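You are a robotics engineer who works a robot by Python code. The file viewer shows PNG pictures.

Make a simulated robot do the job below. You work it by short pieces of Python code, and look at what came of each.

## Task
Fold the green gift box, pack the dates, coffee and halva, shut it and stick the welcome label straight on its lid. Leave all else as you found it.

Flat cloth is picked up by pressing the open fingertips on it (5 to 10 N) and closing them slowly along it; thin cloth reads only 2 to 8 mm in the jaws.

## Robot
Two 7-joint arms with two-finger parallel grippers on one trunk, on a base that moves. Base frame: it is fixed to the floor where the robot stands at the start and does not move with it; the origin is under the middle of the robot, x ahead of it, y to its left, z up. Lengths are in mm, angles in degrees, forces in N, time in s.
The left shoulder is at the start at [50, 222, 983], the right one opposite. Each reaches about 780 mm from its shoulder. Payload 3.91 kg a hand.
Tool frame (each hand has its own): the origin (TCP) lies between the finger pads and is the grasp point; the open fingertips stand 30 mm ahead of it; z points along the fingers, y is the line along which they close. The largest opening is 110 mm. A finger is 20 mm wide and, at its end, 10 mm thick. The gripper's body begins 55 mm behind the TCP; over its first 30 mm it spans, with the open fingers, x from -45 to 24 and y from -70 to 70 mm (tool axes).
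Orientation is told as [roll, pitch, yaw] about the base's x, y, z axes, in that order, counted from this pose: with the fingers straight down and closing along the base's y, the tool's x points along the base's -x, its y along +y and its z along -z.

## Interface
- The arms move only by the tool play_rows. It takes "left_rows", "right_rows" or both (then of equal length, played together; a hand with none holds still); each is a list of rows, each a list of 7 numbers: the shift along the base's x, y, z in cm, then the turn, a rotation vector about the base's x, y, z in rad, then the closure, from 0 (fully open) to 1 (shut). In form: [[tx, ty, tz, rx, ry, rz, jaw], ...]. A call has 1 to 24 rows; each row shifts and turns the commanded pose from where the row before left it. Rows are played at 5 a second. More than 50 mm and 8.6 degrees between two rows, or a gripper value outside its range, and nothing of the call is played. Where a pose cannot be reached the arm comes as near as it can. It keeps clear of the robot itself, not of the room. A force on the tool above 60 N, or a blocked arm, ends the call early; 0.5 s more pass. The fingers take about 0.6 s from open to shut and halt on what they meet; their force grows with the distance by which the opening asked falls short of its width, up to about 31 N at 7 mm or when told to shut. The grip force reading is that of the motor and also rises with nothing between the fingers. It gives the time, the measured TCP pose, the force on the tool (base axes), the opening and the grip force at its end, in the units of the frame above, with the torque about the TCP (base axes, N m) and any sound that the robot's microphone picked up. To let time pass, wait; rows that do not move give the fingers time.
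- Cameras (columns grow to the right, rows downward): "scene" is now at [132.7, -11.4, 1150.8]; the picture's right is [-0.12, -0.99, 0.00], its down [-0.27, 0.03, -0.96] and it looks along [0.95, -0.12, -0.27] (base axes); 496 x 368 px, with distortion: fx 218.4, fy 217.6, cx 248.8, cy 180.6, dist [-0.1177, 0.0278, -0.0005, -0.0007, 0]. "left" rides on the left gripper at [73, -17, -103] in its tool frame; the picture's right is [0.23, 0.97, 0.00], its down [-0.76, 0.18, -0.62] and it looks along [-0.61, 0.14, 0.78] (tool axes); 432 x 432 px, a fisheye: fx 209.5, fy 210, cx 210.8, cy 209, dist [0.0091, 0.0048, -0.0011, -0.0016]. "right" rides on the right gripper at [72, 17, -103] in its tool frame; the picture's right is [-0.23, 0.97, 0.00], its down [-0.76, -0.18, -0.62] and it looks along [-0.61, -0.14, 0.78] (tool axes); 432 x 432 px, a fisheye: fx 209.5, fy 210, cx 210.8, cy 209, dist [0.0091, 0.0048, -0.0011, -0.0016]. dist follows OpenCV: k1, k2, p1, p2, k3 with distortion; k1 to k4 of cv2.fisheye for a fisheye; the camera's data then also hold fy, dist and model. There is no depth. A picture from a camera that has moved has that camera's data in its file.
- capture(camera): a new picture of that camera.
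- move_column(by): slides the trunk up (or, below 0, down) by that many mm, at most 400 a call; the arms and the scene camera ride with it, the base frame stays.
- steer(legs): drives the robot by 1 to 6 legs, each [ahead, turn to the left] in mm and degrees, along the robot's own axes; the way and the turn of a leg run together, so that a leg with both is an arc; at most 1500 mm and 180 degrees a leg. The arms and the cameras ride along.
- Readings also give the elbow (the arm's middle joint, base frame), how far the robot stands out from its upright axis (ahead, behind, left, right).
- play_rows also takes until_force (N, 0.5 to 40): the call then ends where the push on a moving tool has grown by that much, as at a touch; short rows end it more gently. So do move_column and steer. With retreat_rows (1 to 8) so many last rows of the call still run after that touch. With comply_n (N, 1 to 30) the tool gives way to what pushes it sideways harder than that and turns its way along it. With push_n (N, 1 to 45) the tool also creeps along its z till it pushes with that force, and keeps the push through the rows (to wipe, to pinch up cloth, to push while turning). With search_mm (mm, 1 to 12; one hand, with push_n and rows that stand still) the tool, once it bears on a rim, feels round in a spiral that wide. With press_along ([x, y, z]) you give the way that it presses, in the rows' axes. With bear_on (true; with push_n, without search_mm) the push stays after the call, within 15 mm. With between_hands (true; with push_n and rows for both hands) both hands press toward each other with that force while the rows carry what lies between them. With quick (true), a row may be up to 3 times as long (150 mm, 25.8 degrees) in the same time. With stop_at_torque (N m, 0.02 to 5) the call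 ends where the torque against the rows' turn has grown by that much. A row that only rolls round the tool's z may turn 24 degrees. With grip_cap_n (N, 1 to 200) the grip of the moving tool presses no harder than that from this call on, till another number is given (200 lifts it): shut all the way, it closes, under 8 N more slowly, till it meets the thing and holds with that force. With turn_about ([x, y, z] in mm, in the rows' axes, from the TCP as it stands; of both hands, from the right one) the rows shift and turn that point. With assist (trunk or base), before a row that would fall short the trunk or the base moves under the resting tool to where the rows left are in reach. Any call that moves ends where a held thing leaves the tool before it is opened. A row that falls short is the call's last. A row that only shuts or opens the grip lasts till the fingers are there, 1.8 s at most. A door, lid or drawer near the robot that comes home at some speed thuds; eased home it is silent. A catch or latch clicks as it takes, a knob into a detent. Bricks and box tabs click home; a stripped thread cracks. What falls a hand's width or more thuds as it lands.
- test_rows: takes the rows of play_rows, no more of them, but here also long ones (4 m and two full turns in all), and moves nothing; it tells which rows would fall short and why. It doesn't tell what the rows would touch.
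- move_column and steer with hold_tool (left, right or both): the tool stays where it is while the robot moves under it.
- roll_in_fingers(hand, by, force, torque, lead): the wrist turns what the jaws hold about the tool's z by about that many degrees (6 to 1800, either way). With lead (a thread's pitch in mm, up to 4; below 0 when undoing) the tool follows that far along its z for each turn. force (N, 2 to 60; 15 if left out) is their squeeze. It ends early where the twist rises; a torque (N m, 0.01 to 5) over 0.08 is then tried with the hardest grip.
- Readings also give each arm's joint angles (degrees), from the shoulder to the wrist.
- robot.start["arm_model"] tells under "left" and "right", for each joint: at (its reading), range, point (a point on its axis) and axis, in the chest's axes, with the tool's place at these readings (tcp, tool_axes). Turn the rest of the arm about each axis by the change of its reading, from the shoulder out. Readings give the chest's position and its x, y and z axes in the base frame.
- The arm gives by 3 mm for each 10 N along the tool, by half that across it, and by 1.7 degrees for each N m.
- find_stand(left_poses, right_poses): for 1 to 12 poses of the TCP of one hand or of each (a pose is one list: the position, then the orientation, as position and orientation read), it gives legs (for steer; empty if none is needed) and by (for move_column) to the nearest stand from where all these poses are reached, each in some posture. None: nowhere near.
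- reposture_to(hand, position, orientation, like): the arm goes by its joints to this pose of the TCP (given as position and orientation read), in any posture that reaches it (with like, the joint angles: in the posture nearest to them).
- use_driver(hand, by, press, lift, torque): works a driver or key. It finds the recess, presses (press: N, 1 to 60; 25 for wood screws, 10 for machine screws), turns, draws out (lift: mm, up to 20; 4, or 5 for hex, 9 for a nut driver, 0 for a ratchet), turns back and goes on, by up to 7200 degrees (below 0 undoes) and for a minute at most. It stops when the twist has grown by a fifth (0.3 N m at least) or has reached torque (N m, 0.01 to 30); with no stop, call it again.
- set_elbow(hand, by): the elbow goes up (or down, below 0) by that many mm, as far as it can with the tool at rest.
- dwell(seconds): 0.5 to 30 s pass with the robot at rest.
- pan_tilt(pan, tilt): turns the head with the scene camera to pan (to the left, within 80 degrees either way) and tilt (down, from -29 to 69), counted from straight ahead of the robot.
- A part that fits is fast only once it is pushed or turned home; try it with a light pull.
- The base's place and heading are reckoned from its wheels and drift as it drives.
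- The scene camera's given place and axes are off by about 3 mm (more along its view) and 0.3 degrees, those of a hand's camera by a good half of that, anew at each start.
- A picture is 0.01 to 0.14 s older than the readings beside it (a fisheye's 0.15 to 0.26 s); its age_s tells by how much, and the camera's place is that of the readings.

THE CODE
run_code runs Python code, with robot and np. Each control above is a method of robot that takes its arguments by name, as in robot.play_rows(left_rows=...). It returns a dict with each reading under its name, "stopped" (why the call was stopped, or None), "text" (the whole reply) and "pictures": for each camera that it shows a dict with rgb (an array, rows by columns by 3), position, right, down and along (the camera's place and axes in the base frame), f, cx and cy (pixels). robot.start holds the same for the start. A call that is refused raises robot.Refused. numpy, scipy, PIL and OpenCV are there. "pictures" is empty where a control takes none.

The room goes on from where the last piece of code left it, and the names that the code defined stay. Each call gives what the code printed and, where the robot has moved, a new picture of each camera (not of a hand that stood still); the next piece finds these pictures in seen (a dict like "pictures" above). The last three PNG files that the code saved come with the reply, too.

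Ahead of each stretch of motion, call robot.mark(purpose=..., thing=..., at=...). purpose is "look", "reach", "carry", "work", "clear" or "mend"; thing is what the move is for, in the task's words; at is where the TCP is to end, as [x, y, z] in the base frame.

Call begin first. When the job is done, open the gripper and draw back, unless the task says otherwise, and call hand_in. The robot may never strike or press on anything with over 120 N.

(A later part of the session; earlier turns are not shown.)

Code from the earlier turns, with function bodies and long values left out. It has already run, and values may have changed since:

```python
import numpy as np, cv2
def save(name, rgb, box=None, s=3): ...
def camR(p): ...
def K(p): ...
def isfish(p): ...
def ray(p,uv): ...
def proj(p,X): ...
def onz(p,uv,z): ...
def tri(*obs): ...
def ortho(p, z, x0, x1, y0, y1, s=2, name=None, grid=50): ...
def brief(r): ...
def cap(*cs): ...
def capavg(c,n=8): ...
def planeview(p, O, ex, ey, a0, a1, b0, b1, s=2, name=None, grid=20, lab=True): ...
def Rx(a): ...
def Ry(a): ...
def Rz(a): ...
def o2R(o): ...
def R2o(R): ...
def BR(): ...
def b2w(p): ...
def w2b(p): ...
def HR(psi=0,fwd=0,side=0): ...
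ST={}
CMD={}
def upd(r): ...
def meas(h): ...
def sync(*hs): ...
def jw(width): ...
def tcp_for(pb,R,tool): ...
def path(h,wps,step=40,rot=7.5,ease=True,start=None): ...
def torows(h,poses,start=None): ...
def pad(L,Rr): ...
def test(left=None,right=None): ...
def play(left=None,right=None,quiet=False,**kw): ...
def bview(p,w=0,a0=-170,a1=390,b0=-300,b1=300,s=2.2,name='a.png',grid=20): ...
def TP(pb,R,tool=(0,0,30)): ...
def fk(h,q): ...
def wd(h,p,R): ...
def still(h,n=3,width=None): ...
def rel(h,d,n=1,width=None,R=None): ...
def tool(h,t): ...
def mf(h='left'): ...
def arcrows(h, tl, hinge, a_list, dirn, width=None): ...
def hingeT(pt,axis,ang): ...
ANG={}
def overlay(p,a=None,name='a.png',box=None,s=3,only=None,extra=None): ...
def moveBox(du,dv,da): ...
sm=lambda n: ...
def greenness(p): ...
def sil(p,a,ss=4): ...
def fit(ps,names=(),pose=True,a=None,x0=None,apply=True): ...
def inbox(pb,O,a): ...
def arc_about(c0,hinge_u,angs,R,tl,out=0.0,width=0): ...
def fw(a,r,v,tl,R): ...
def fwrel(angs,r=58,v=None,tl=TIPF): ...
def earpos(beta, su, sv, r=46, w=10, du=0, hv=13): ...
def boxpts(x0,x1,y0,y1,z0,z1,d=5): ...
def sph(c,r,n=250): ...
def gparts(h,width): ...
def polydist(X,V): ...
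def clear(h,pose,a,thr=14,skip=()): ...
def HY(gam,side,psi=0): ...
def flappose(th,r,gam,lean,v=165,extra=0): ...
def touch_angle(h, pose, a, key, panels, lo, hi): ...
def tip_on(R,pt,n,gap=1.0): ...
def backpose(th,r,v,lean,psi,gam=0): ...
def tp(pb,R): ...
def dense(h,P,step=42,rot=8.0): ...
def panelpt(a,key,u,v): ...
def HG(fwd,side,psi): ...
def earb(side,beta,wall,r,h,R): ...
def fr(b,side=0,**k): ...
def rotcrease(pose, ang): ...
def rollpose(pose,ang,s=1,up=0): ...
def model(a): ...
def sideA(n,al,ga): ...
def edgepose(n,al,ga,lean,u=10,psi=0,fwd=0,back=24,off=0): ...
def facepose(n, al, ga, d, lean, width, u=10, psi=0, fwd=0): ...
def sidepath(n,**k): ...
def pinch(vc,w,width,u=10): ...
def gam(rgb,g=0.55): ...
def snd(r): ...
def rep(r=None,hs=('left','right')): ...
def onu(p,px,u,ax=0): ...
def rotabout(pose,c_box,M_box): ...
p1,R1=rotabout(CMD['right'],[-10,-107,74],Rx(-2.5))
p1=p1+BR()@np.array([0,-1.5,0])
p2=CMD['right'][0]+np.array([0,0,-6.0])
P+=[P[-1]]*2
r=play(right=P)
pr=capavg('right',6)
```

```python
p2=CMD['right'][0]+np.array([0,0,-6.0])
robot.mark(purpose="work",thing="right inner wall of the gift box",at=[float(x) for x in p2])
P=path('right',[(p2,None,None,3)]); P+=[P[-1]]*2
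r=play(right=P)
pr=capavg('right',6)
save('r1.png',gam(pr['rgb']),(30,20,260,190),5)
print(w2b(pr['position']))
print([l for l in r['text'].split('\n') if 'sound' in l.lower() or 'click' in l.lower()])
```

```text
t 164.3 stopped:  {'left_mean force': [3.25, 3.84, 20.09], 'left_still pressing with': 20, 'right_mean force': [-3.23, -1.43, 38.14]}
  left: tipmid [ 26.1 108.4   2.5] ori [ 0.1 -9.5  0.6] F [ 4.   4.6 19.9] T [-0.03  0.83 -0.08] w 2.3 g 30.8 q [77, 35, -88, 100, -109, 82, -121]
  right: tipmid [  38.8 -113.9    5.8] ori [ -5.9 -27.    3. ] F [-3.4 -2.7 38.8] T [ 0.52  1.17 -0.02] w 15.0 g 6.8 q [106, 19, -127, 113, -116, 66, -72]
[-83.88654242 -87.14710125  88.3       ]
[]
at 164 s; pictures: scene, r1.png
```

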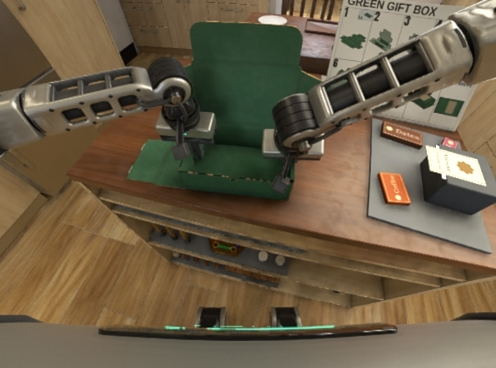

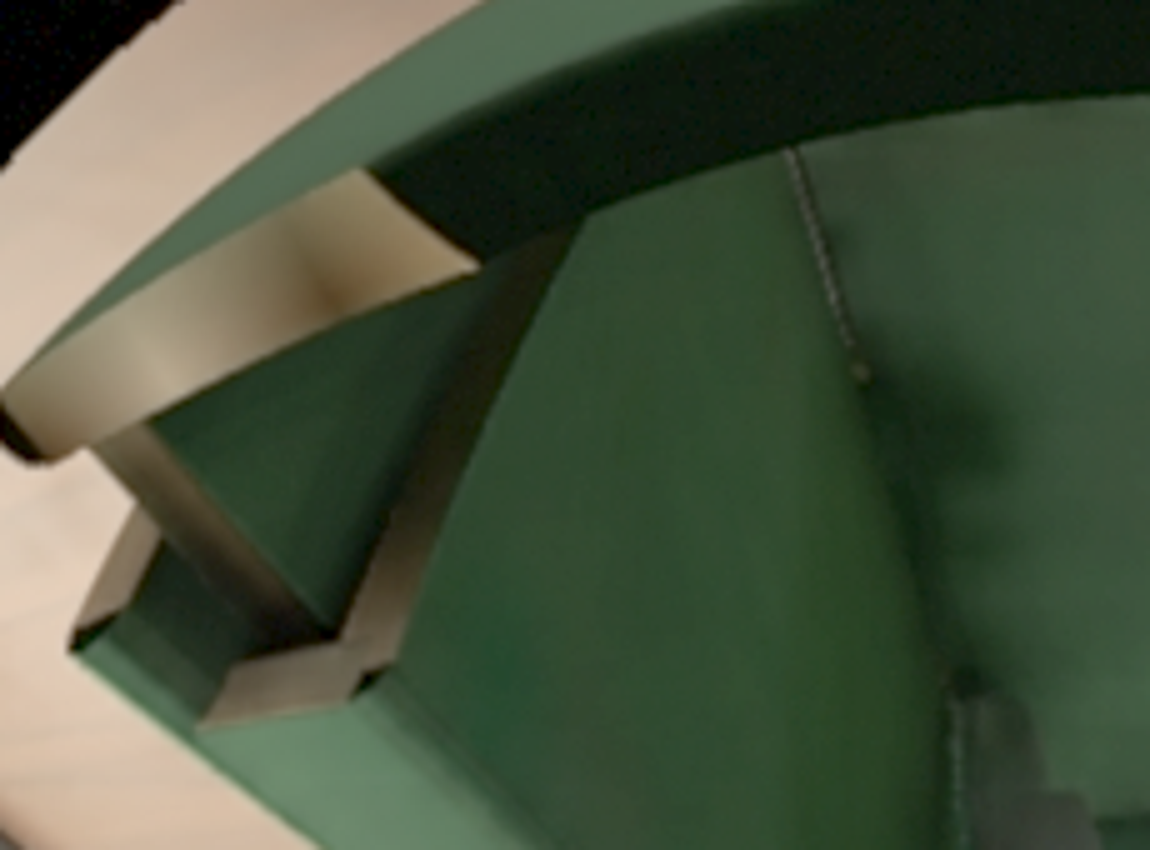

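```python
pr=capavg('right',12)
pts={'outer top out':(70,652),'outer top in':(120,612),'br1':(195,730),'br2':(232,663),'br3':(352,700),'br4':(338,642),'in top b':(395,668),'in low a':(390,510),'in low b':(448,512),'in far b':(588,213),'ear c':(338,625)}
for k,(x,y) in pts.items():
    px=(30+(x+.5)/5-.5,20+(y+.5)/5-.5)
    print(k,[np.round(onu(pr,px,u),1).tolist() for u in(-72.5,-70,-69)])
save('r2.png',np.clip(gam(pr['rgb']).astype(float)*1.8,0,255),(175,40,235,110),14)
save('r3.png',np.clip(gam(pr['rgb']).astype(float)*1.8,0,255),(195,135,255,205),14)
```

```text
outer top out [[-72.5, -111.7, 72.4], [-70.0, -117.0, 69.0], [-69.0, -119.2, 67.6]]
outer top in [[-72.5, -109.8, 71.7], [-70.0, -114.8, 68.1], [-69.0, -116.7, 66.6]]
br1 [[-72.5, -104.1, 76.8], [-70.0, -107.8, 74.3], [-69.0, -109.3, 73.3]]
br2 [[-72.5, -103.7, 75.2], [-70.0, -107.3, 72.4], [-69.0, -108.7, 71.2]]
br3 [[-72.5, -99.5, 77.3], [-70.0, -102.2, 74.9], [-69.0, -103.3, 73.9]]
br4 [[-72.5, -100.4, 75.6], [-70.0, -103.3, 72.9], [-69.0, -104.5, 71.7]]
in top b [[-72.5, -98.6, 76.8], [-70.0, -101.2, 74.2], [-69.0, -102.2, 73.2]]
in low a [[-72.5, -100.4, 72.0], [-70.0, -103.3, 68.4], [-69.0, -104.4, 66.9]]
in low b [[-72.5, -98.6, 72.7], [-70.0, -101.1, 69.3], [-69.0, -102.1, 67.9]]
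in far b [[-72.5, -98.1, 59.9], [-70.0, -100.5, 53.7], [-69.0, -101.5, 51.2]]
ear c [[-72.5, -100.6, 75.1], [-70.0, -103.6, 72.3], [-69.0, -104.7, 71.1]]
at 164 s; pictures: r2.png, r3.png
```

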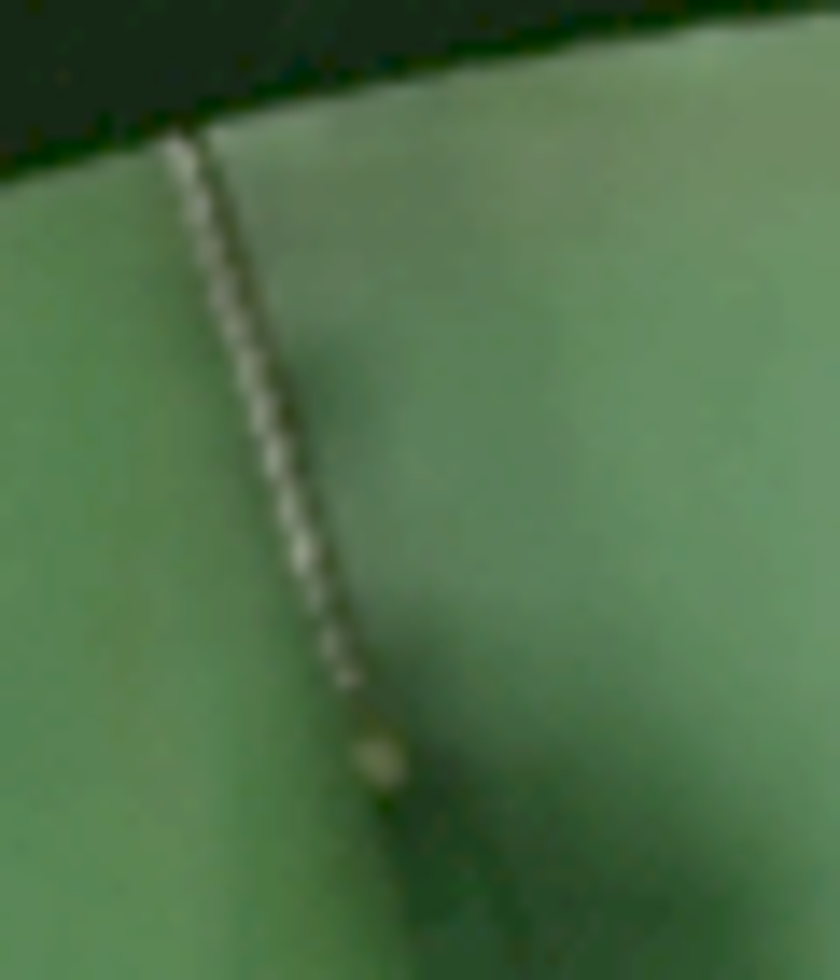

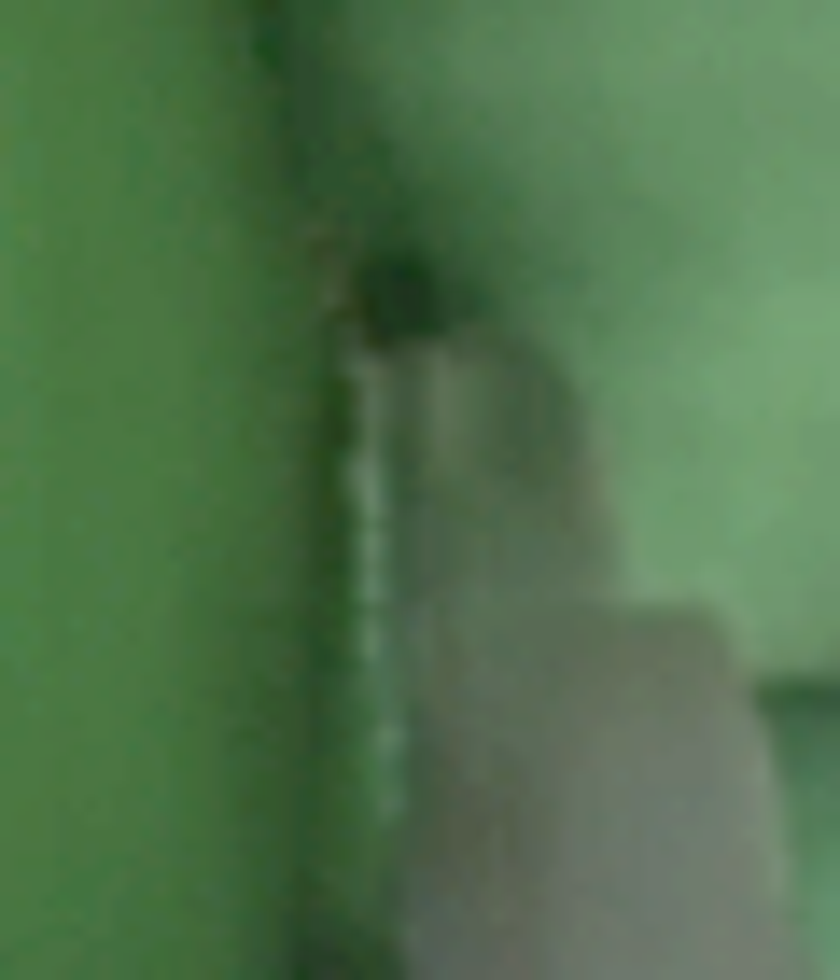

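```python
p1,R1=rotabout(CMD['right'],[-3,-107,62],Ry(-1.3))
print(np.round(BR().T@R1[:,2],3),np.round(BR().T@CMD['right'][1][:,2],3))
p2=p1+BR()@np.array([0,-1.5,-3.5])
robot.mark(purpose="work",thing="right inner wall of the gift box",at=[float(x) for x in p2])
P=path('right',[(p2,R1,None,3)]); P+=[P[-1]]*2
r=play(right=P)
pr=capavg('right',6)
save('r1.png',gam(pr['rgb']),(20,20,260,190),5)
print(w2b(pr['position']))
print([l for l in r['text'].split('\n') if 'sound' in l.lower() or 'click' in l.lower()])
```

```text
[ 0.497 -0.099 -0.862] [ 0.477 -0.099 -0.873]
t 165.4 stopped:  {'left_mean force': [3.57, 4.3, 19.76], 'left_still pressing with': 20, 'right_mean force': [-2.38, 0.61, 43.74]}
  left: tipmid [ 26.1 108.4   2.5] ori [ 0.1 -9.5  0.6] F [ 5.   2.6 18.9] T [ 0.01  0.82 -0.08] w 2.3 g 31.2 q [77, 35, -88, 100, -109, 82, -121]
  right: tipmid [  39.3 -113.9    5.6] ori [ -5.9 -27.4   2.7] F [-2.7  0.6 44.7] T [ 0.26  1.78 -0.08] w 14.9 g 6.8 q [106, 19, -127, 113, -116, 66, -72]
[-85.27216936 -87.90870348  87.3       ]
[]
at 166 s; pictures: scene, r1.png
```

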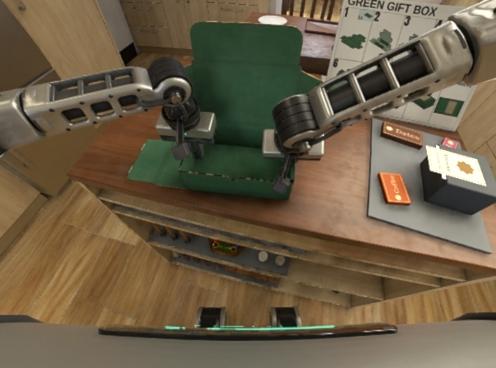

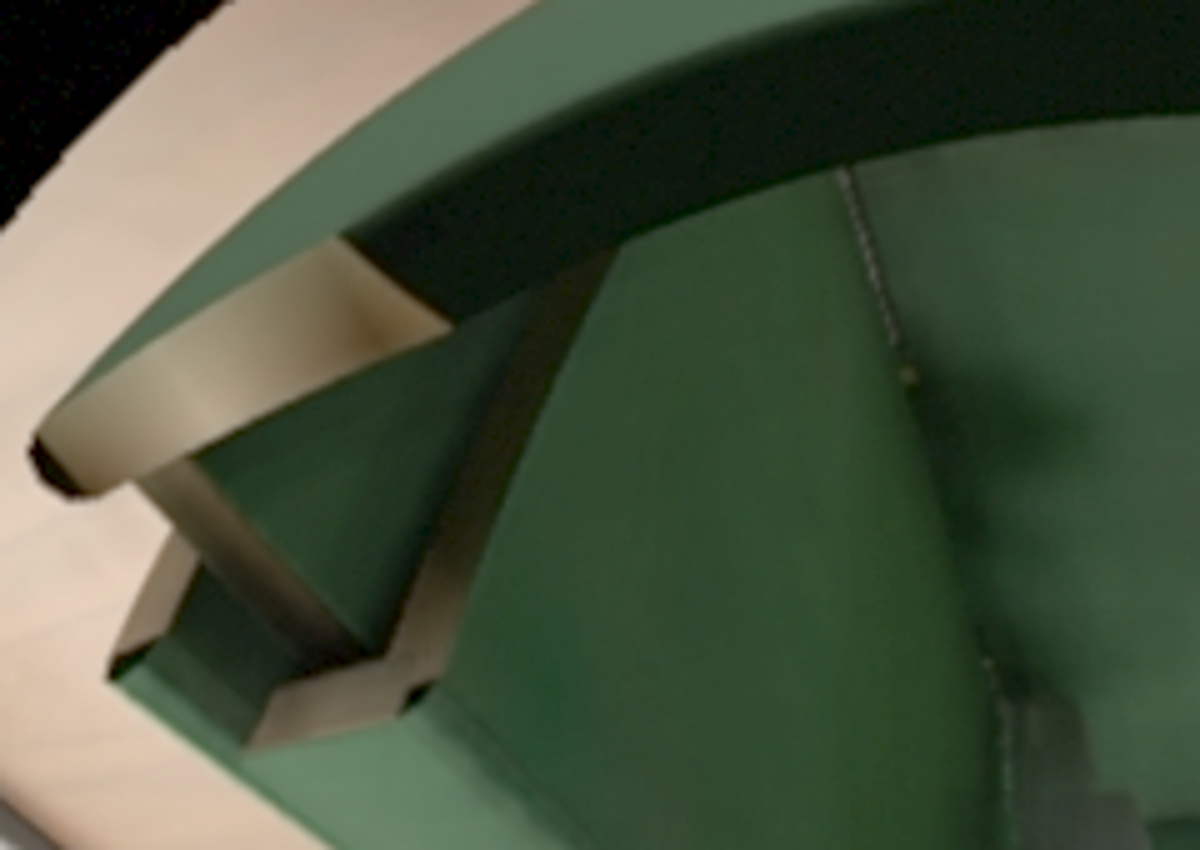

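```python
print(r['text']); print([k for k in r if k not in('pictures',)])
pr=capavg('right',12)
pts={'outer top out':(108,680),'outer top in':(160,640),'br1':(240,753),'br2':(275,685),'br3':(400,715),'br4':(385,655),'in top b':(442,683),'in far b':(622,243)}
for k,(x,y) in pts.items():
    px=(20+(x+.5)/5-.5,20+(y+.5)/5-.5)
    print(k,[np.round(onu(pr,px,u),1).tolist() for u in(-72.5,-70,-69)])
save('r2.png',np.clip(gam(pr['rgb']).astype(float)*1.8,0,255),(175,40,235,110),14)
save('r0.png',gam(pr['rgb']),None,2)
```

```text
t: 165.4
left_position: [700.4, 305.2, 915.1]
left_orientation: [0.1, -9.5, 6.5]
left_contact_force: [4.7, 3.1, 18.9]
left_mean force: [3.57, 4.3, 19.76]
left_still pressing with: 20
left_ft_torque: [-0.07, 0.82, -0.08]
left_width: 2.3
left_grip_force: 31.2
left_joint angles: [77.4, 35.3, -88.1, 100.4, -109.2, 81.8, -120.9]
left_elbow: [478.0, 512.8, 1121.2]
right_position: [727.2, 87.0, 915.1]
right_orientation: [-5.9, -27.4, 8.6]
right_contact_force: [-2.7, 0.3, 44.7]
right_mean force: [-2.38, 0.61, 43.74]
right_ft_torque: [0.08, 1.8, -0.08]
right_width: 14.9
right_grip_force: 6.8
right_joint angles: [106.4, 19.3, -127.3, 112.9, -116.2, 65.9, -71.7]
right_elbow: [664.7, -141.0, 1246.3]
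right joints allow a turn about the tool's z of: [290.0, -110.0]
trunk travel left (down, up): [-419.0, 64.0]
robot x, y, heading: [277.2, 74.6, 13.6]
stands out: [501.0, 293.0, 438.0, 372.0]
chest position: [272.0, 77.2, 1176.1]
chest axes: [[0.9723, 0.2337, 0.0042], [-0.2337, 0.9723, -0.0006], [-0.0042, -0.0004, 1.0]]
head pan, tilt: [0.0, 55.0]
stops so far: 1
['stopped', 'text', 't', 'left_position', 'left_orientation', 'left_contact_force', 'left_mean force', 'left_still pressing with', 'left_ft_torque', 'left_width', 'left_grip_force', 'left_joint angles', 'left_elbow', 'right_position', 'right_orientation', 'right_contact_force', 'right_mean force', 'right_ft_torque', 'right_width', 'right_grip_force', 'right_joint angles', 'right_elbow', "right joints allow a turn about the tool's z of", 'trunk travel left (down, up)', 'robot x, y, heading', 'stands out', 'chest position', 'chest axes', 'head pan, tilt', 'stops so far']
outer top out [[-72.5, -115.4, 70.6], [-70.0, -120.8, 67.3], [-69.0, -123.0, 66.0]]
outer top in [[-72.5, -113.2, 69.9], [-70.0, -118.1, 66.4], [-69.0, -120.1, 65.1]]
br1 [[-72.5, -106.8, 75.2], [-70.0, -110.6, 72.8], [-69.0, -112.0, 71.8]]
br2 [[-72.5, -106.4, 73.4], [-70.0, -110.0, 70.6], [-69.0, -111.5, 69.5]]
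br3 [[-72.5, -101.7, 75.4], [-70.0, -104.4, 73.1], [-69.0, -105.5, 72.1]]
br4 [[-72.5, -102.8, 73.5], [-70.0, -105.7, 70.9], [-69.0, -106.9, 69.8]]
in top b [[-72.5, -100.8, 74.8], [-70.0, -103.3, 72.4], [-69.0, -104.3, 71.4]]
in far b [[-72.5, -100.2, 57.7], [-70.0, -102.7, 52.0], [-69.0, -103.6, 49.6]]
at 166 s; pictures: r2.png, r0.png
```

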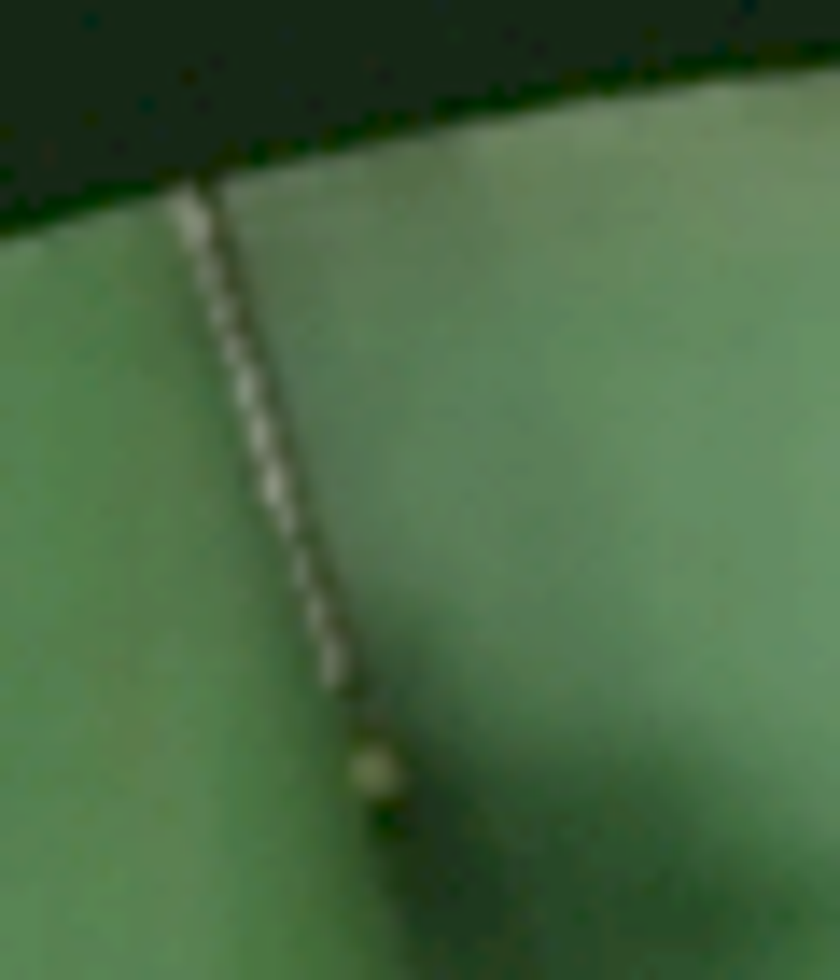

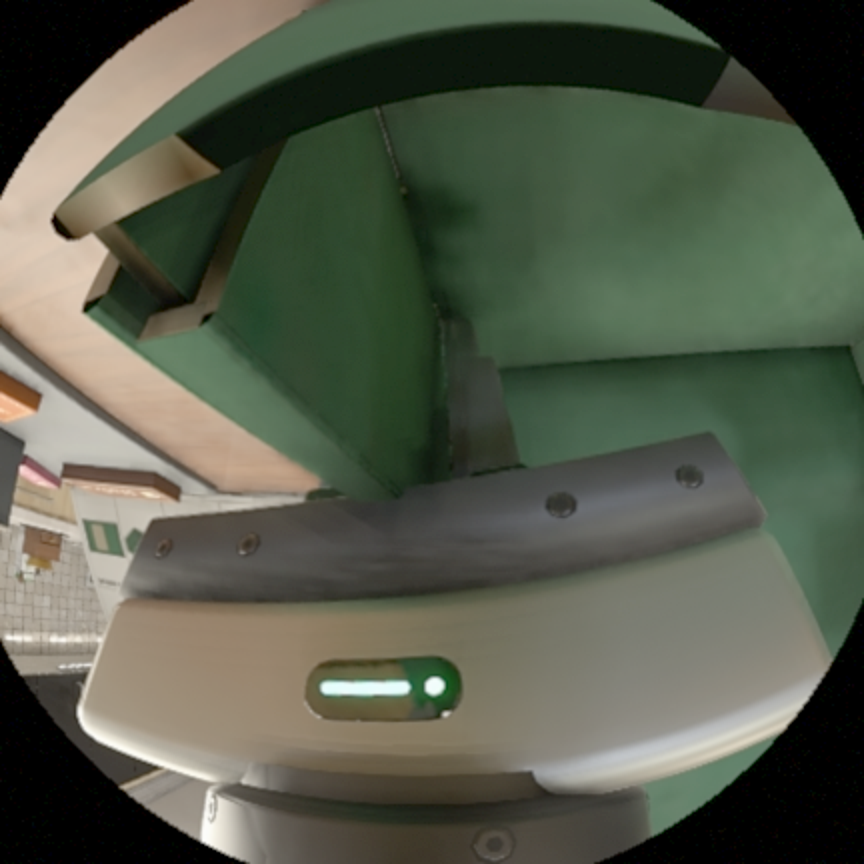

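```python
robot.mark(purpose="work",thing="right inner wall of the gift box",at=[float(x) for x in CMD['right'][0]])
p1,R1=rotabout(CMD['right'],[-3,-107,62],Ry(1.0))
P=path('right',[(p1,R1,24,2)]); P+=[P[-1]]*2
r=play(right=P)
pr=capavg('right',8)
save('r1.png',gam(pr['rgb']),(20,20,260,190),5)
save('r2.png',np.clip(gam(pr['rgb']).astype(float)*1.8,0,255),(175,40,255,190),7)
print(w2b(pr['position']))
```

```text
t 167.3 stopped:  {'left_mean force': [3.91, 4.29, 21.29], 'left_still pressing with': 20, 'right_mean force': [-1.09, -0.94, 45.14]}
  left: tipmid [ 26.2 108.4   2.5] ori [ 0.1 -9.5  0.6] F [ 4.5  4.2 19.9] T [-0.01  0.95 -0.02] w 2.3 g 31.1 q [77, 35, -88, 100, -109, 82, -121]
  right: tipmid [  42.  -114.1    4.9] ori [ -6.  -27.8   3.2] F [-1.9 -3.2 46.1] T [0.39 1.2  0.  ] w 23.6 g 0.4 q [106, 20, -127, 113, -117, 66, -72]
[-84.80897797 -89.26349267  86.5       ]
at 167 s; pictures: scene, right, r1.png, r2.png
```

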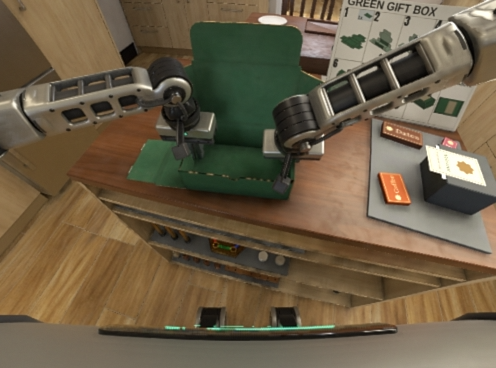

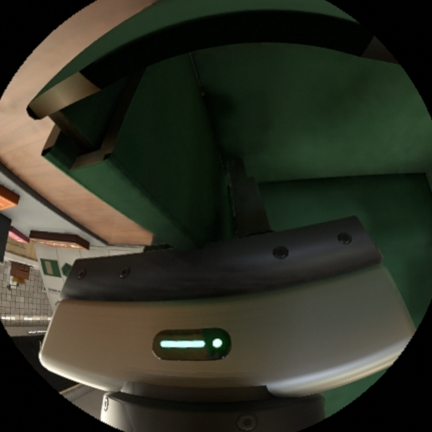

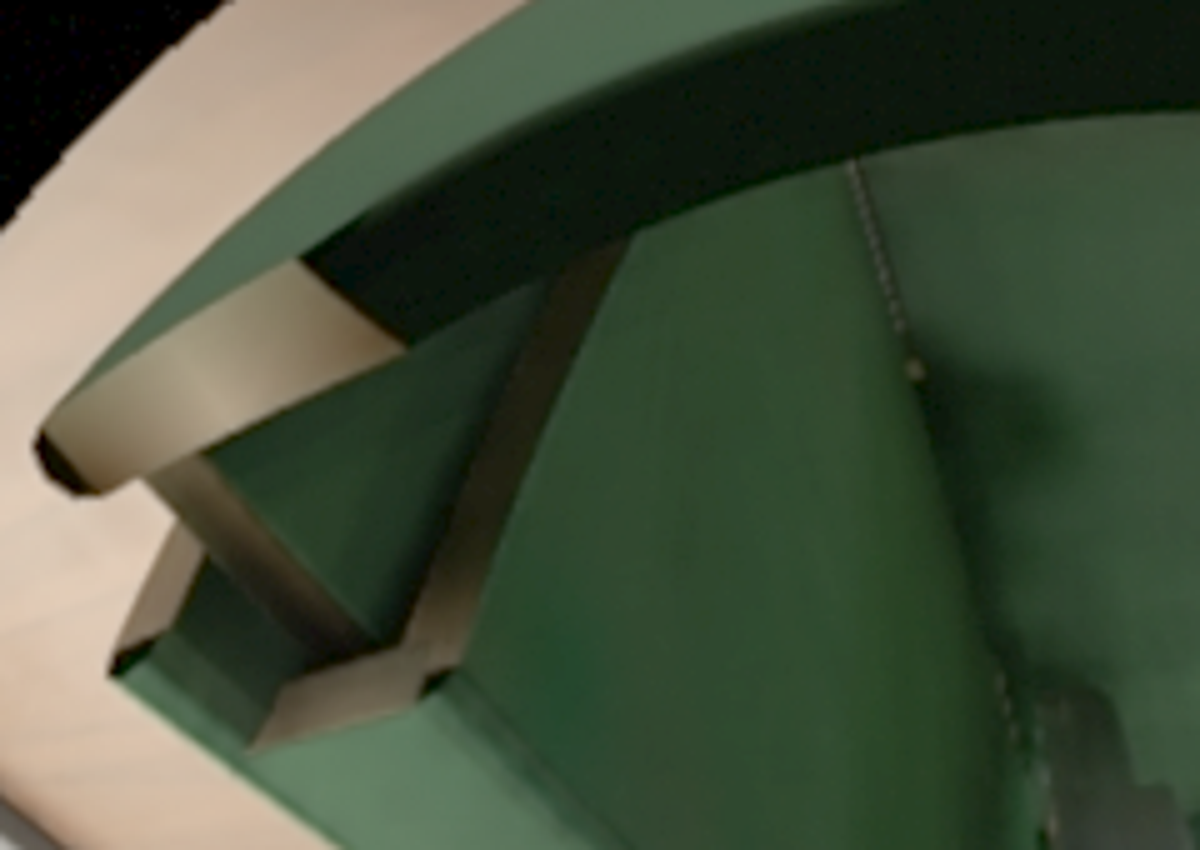

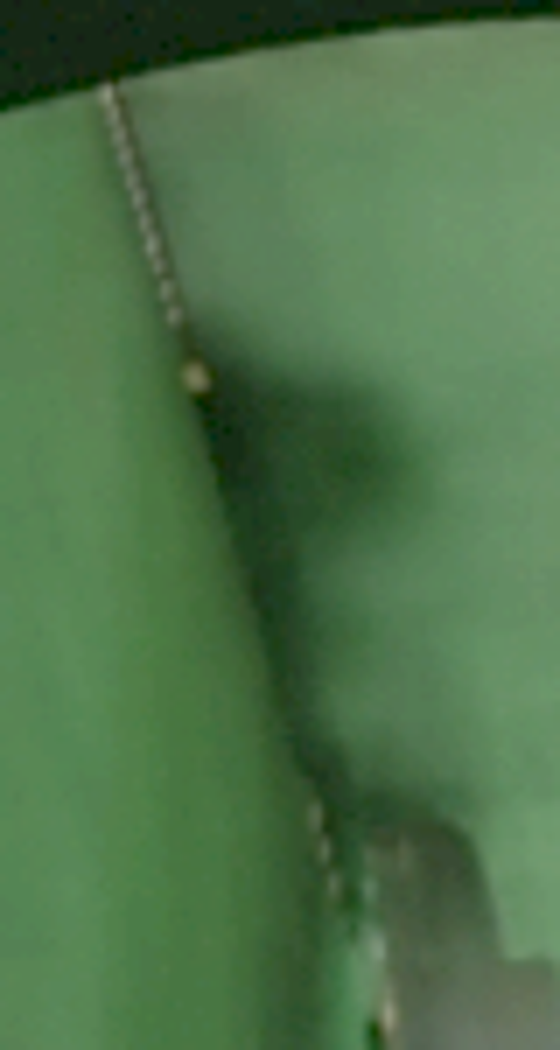

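```python
print(CMD['right'][0],meas('right')[0])
R1=HR(0,fwd=25,side=-2)
p1=TP([40,-110,14],R1)
print(p1)
robot.mark(purpose="clear",thing="right inner wall of the gift box",at=[float(x) for x in p1])
P=path('right',[(p1,R1,26,5)]); P+=[P[-1]]*1
r=play(right=P)
pr=capavg('right',8)
save('r1.png',gam(pr['rgb']),(20,20,260,190),5)
print(w2b(pr['position']))
```

```text
[728.99957469  83.90032912 896.62571364] [729.8  87.  914.3]
[728.87047405  89.64337322 924.17267066]
t 169.1 stopped:  {'left_still pressing with': 20}
  left: tipmid [ 26.3 108.4   2.5] ori [ 0.1 -9.6  0.6] F [-1.1  1.5 19.6] T [ 0.01  0.56 -0.04] w 2.3 g 31.1 q [77, 36, -88, 101, -109, 82, -120]
  right: tipmid [  40.6 -111.9   13.7] ori [ -2.4 -24.6   0.8] F [-1.2 -0.1  0.1] T [-0.01 -0.01  0.01] w 25.8 g 0.0 q [107, 22, -125, 113, -113, 64, -75]
[-80.21278651 -89.53739777 102.4       ]
at 169 s; pictures: scene, right, r1.png
```

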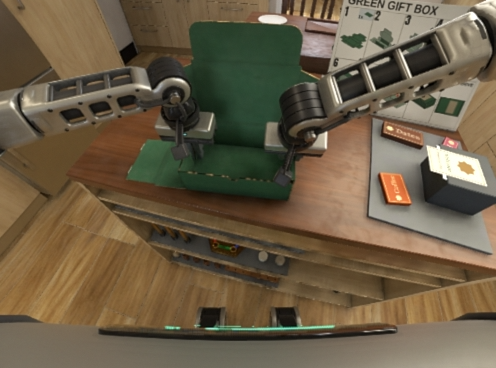

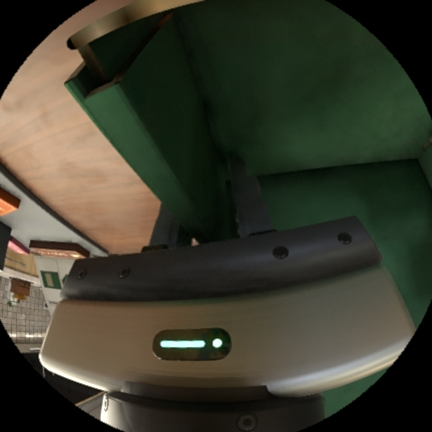

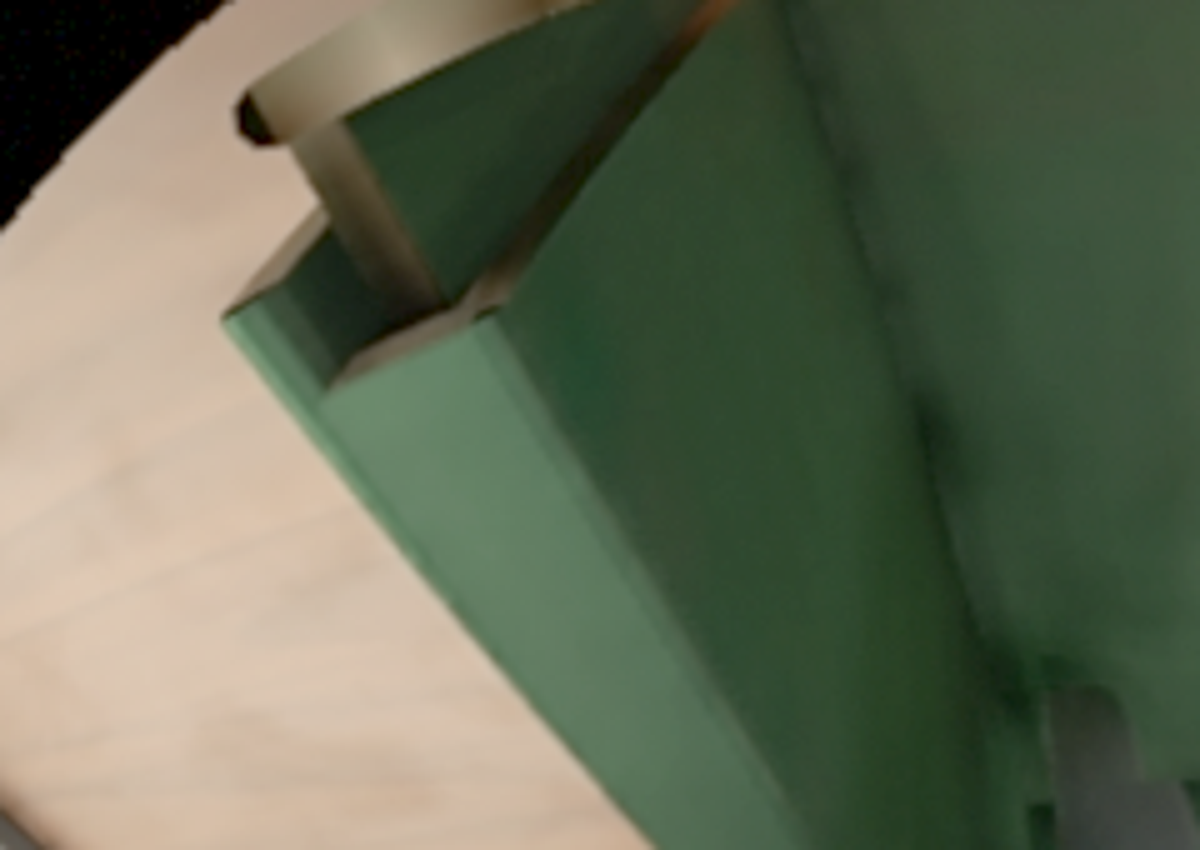

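```python
pr=capavg('right',16)
pts={'outer top out':(222,320),'outer top in':(285,280),'br1':(320,400),'br2':(350,355),'br3':(470,322),'br4':(452,305),'in top b':(500,312),'in far b':(748,2)}
for k,(x,y) in pts.items():
    px=(20+(x+.5)/5-.5,20+(y+.5)/5-.5)
    print(k,[np.round(onu(pr,px,u),1).tolist() for u in(-72.5,-70,-69,-66)])
for k,(x,y) in {'a':(782,5),'b':(860,240),'c':(915,410),'d':(975,620)}.items():
    px=(20+(x+.5)/5-.5,20+(y+.5)/5-.5)
    print(k,[np.round(onu(pr,px,w,2),1).tolist() for w in(0,3)])
save('r2.png',np.clip(gam(pr['rgb']).astype(float)*2,0,255),(150,5,255,190),6)
overlay(dict(pr,rgb=np.clip(gam(pr['rgb']).astype(float)*1.5,0,255).astype(np.uint8)),None,'r3.png',(50,0,300,260),4)
pl=capavg('left',8); save('l.png',np.clip(gam(pl['rgb']).astype(float)*1.3,0,255),(0,20,120,220),5)
```

```text
outer top out [[-72.5, -114.3, 71.4], [-70.0, -122.3, 61.4], [-69.0, -125.5, 57.4], [-66.0, -135.1, 45.3]]
outer top in [[-72.5, -111.5, 71.1], [-70.0, -118.6, 60.9], [-69.0, -121.4, 56.9], [-66.0, -130.0, 44.7]]
br1 [[-72.5, -104.2, 83.0], [-70.0, -109.0, 76.7], [-69.0, -110.9, 74.2], [-66.0, -116.6, 66.6]]
br2 [[-72.5, -104.1, 81.2], [-70.0, -108.9, 74.3], [-69.0, -110.7, 71.5], [-66.0, -116.4, 63.3]]
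br3 [[-72.5, -100.3, 82.5], [-70.0, -103.8, 76.1], [-69.0, -105.1, 73.5], [-66.0, -109.3, 65.8]]
br4 [[-72.5, -101.2, 81.0], [-70.0, -105.0, 74.1], [-69.0, -106.6, 71.3], [-66.0, -111.1, 63.0]]
in top b [[-72.5, -99.5, 82.7], [-70.0, -102.7, 76.3], [-69.0, -104.0, 73.7], [-66.0, -107.9, 66.0]]
in far b [[-72.5, -96.6, 57.5], [-70.0, -98.9, 43.0], [-69.0, -99.9, 37.2], [-66.0, -102.6, 19.7]]
a [[-61.4, -103.0, 0.0], [-61.9, -102.6, 3.0]]
b [[-35.3, -102.9, 0.0], [-36.6, -102.5, 3.0]]
c [[-12.8, -102.7, 0.0], [-14.8, -102.3, 3.0]]
d [[23.0, -102.9, 0.0], [19.9, -102.5, 3.0]]
at 169 s; pictures: r2.png, r3.png, l.png
```

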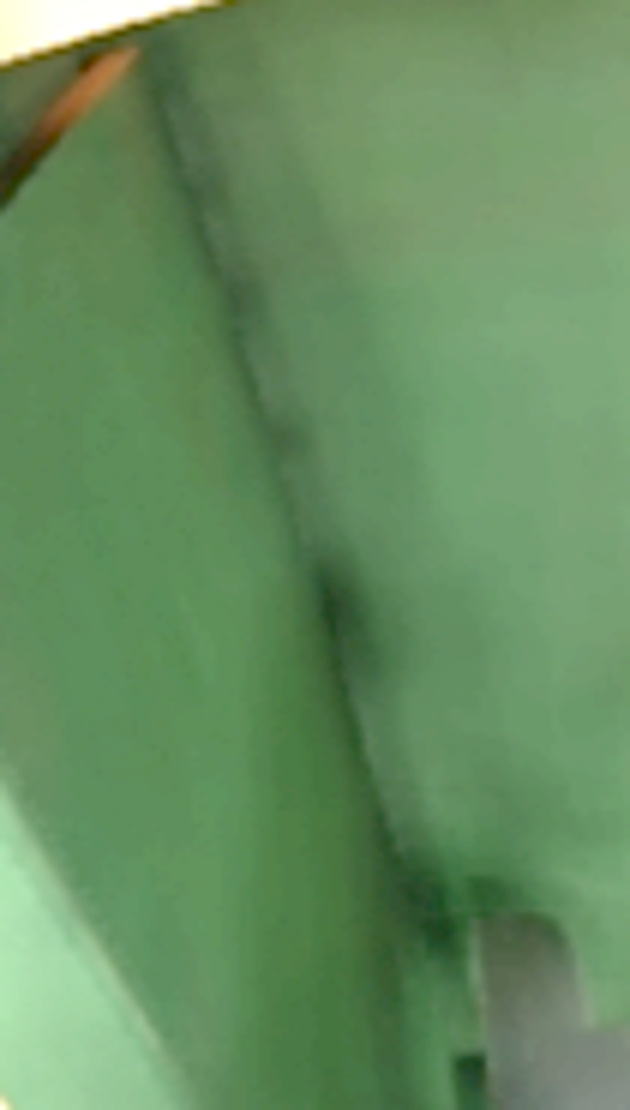

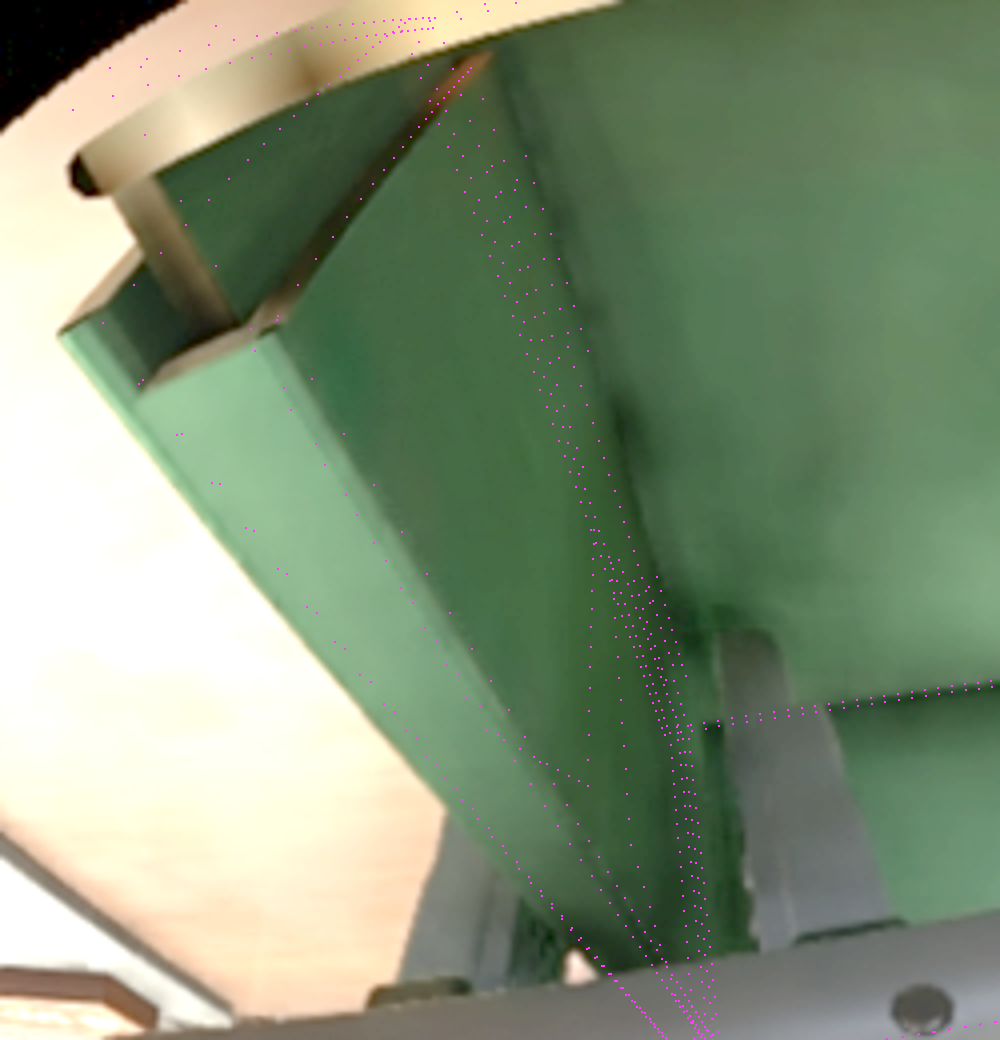

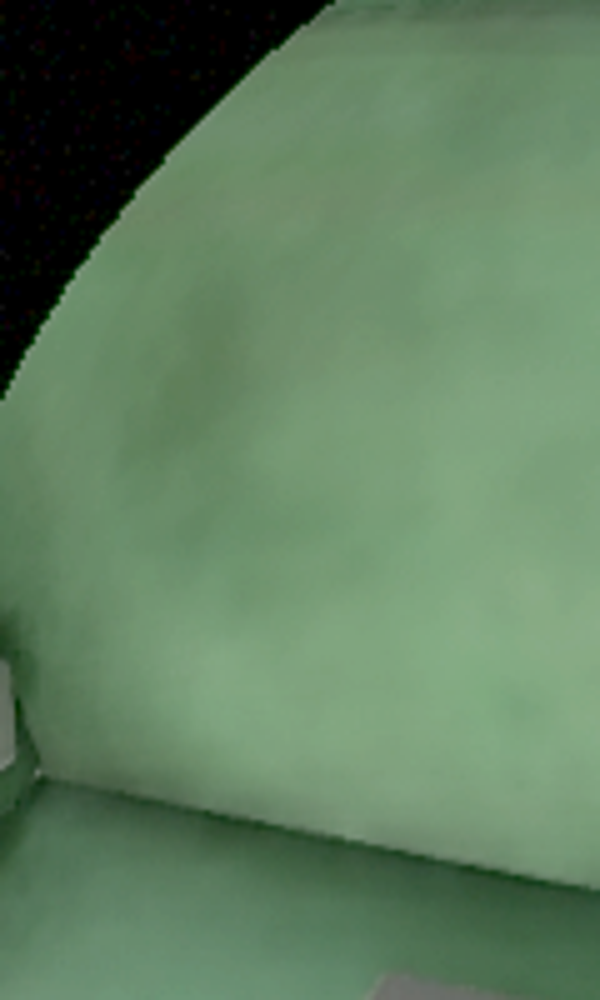

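```python
print(list(ST.keys()))
c=robot.capture(camera='scene'); print(c['text']); 
ps=capavg('scene',12)
save('s.png',gam(ps['rgb']),(120,110,340,215),5)
```

```text
['stopped', 'text', 't', 'left_position', 'left_orientation', 'left_contact_force', 'left_ft_torque', 'left_width', 'left_grip_force', 'left_joint angles', 'left_elbow', 'right_position', 'right_orientation', 'right_contact_force', 'right_ft_torque', 'right_width', 'right_grip_force', 'right_joint angles', 'right_elbow', 'trunk travel left (down, up)', 'robot x, y, heading', 'stands out', 'chest position', 'chest axes', 'head pan, tilt', 'stops so far', 'stopped in leg 1', "left joints allow a turn about the tool's z of", "right joints allow a turn about the tool's z of", 'stopped in row 7 (right hand)', 'left_mean force', 'right_mean force', 'right_still pressing with', 'stopped in row 7 (left hand)', 'stopped in row 6 (left hand)', 'stopped in row 5 (left hand)', 'right hand out of reach, approached as far as the arm can', 'stopped in row 3 (right hand)', 'stopped in row 5 (right hand)', 'stopped in row 4 (left hand)', 'left_still pressing with']
taken
at 169 s; pictures: s.png
```

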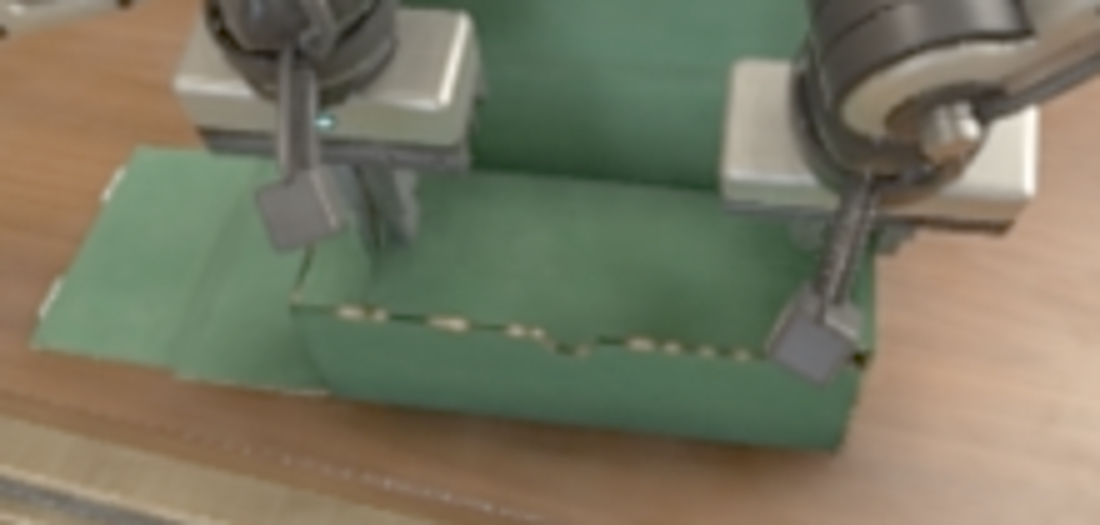

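```python
ANG.update(back=82,front=83,sideL=0,inL=0)
seq=[edgepose('L',13,11,28)]+[edgepose('L',a,g,28,back=b) for a,g,b in[(19,13,23),(27,12,22),(36,10,21),(45,9,20),(53,9,19)]]
seq+=[facepose('L',a,g,d,28,0) for a,g,d in[(62,9,52),(71,9,53),(80,9,54),(88,10,54)]]
seq+=[facepose('L',*x) for x in[(89,24,54,28,0),(89,38,54,27,26),(89,51,54,25,54),(89,64,54,20,72),(89,78,44,13,70),(89,92,45,8,68),(89,106,46,4,63),(89,119,47,1,56),(89,131,48,0,49)]]
for s in seq: print(np.round(w2b(s[0]+s[1]@np.array([0,0,30])),1), round(wd('left',s[0],s[1])), round((1-s[2])*110))
Ru=CMD['left'][1]
Rl=HR(0,0,-28)
P0=path('left',[(TP([26,108,85],Ru),Ru,14),(TP([10,280,60],Rl),Rl,0),(seq[0][0],Rl,0)],step=50,rot=8.5)
print(len(P0))
t=test(left=(P0+seq)[:24]); 
```

```text
[ 10.  253.2  19.7] 468 0
[ 10.  246.7  37.6] 463 0
[ 10.  237.8  55.9] 457 0
[ 10.  225.9  74. ] 451 0
[ 10.  210.6  91. ] 445 0
[ 10.  194.2 104.6] 439 0
[ 10.  176.2 115.3] 434 0
[ 10.  156.7 123.5] 429 0
[ 10.  136.1 128.6] 424 0
[ 10.  116.2 129.4] 421 0
[ 10.  100.3 125.8] 418 0
[ 10.   99.6 113.6] 417 26
[ 10.  102.8  99.9] 417 54
[ 10.  104.9  89.3] 415 72
[ 10.  100.   82.2] 414 70
[10.  96.5 74.1] 415 68
[10.  94.  64.9] 417 63
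[10.  92.8 55.7] 418 56
[10.  93.4 46.6] 419 49
7
every row is in reach
at 169 s; pictures: scene
```

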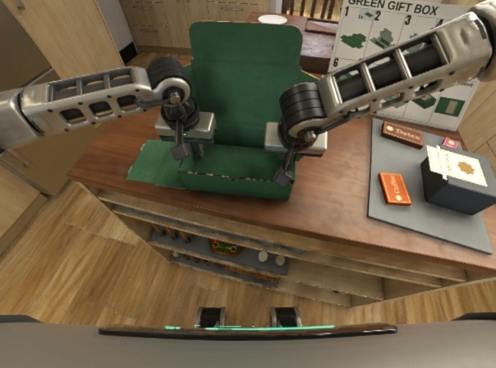

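```python
Rh=HR(0,fwd=23,side=0)
holdR=(TP([38,-107.0,15],Rh),Rh,jw(4))
robot.mark(purpose="reach",thing="right wall of the gift box",at=[float(x) for x in holdR[0]])
P=path('right',[(holdR[0],Rh,20,1),(holdR[0],Rh,4,2)])
r=play(right=P)
Ru=CMD['left'][1]; Rl=HR(0,0,-28)
pc=TP([10,262,41],Rl,(0,-10,6))
ppre=pc-Rl[:,2]*45+BR()@np.array([0,10,0])+np.array([0,0,12])
PL=path('left',[(CMD['left'][0]+np.array([0,0,10]),Ru,13,2),(TP([24,109,102],Ru),Ru,13,2),(TP([14,175,110],HR(0,5,-10)),HR(0,5,-10),6,2),(ppre,Rl,0,4)],step=50,rot=8.5)
PR=[holdR]*(len(PL)-5)+[rollpose(holdR,a,s=-1,up=0.5) for a in(1,2.8,4.7,6.3,7)]
for q in PL: print(np.round(w2b(q[0]+q[1]@np.array([0,0,30]))), clear('left',(q[0]-np.array([0,0,12]),q[1],q[2]),{**ANG,'back':83},8,skip=('base','earbL')))
```

```text
t 170.5 stopped:  {'left_mean force': [-1.74, 2.96, 20.16], 'left_still pressing with': 20, 'right_mean force': [0.11, -3.73, 0.1]}
  left: tipmid [ 26.2 108.7   2.5] ori [ 0.1 -9.5  0.6] F [-1.8  3.9 20.8] T [-0.1   0.86 -0.04] w 2.3 g 30.8 q [77, 36, -88, 101, -109, 82, -120]
  right: tipmid [  38.6 -109.9   13.2] ori [ -0.3 -22.7   0. ] F [ 0.1 -5.   0.1] T [-0.1   0.08  0.05] w 9.0 g 20.8 q [107, 24, -125, 113, -111, 62, -76]
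[ 25. 108.   6.] f+/table -5, f+/sideL 0, f-/table -5, f-/sideL 7
[ 25. 108.  11.] f+/table -0, f+/sideL 0, f-/table -0
[ 25. 109.  57.] 
[ 24. 109. 102.] 
[ 19. 142. 106.] 
[ 14. 175. 110.] 
[ 13. 204.  99.] 
[ 12. 233.  88.] 
[ 11. 262.  77.] 
[ 10. 291.  67.]
at 171 s; pictures: scene, right
```

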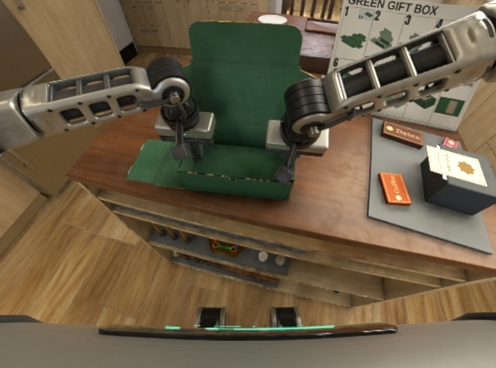

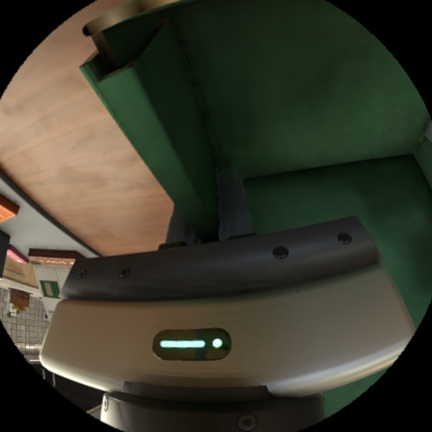

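```python
pr=capavg('right',12)
save('r1.png',np.clip(gam(pr['rgb']).astype(float)*1.6,0,255),(70,0,260,190),6)
print(w2b(pr['position']))
```

```text
[-79.50258054 -91.42037613 107.3       ]
at 171 s; pictures: r1.png
```

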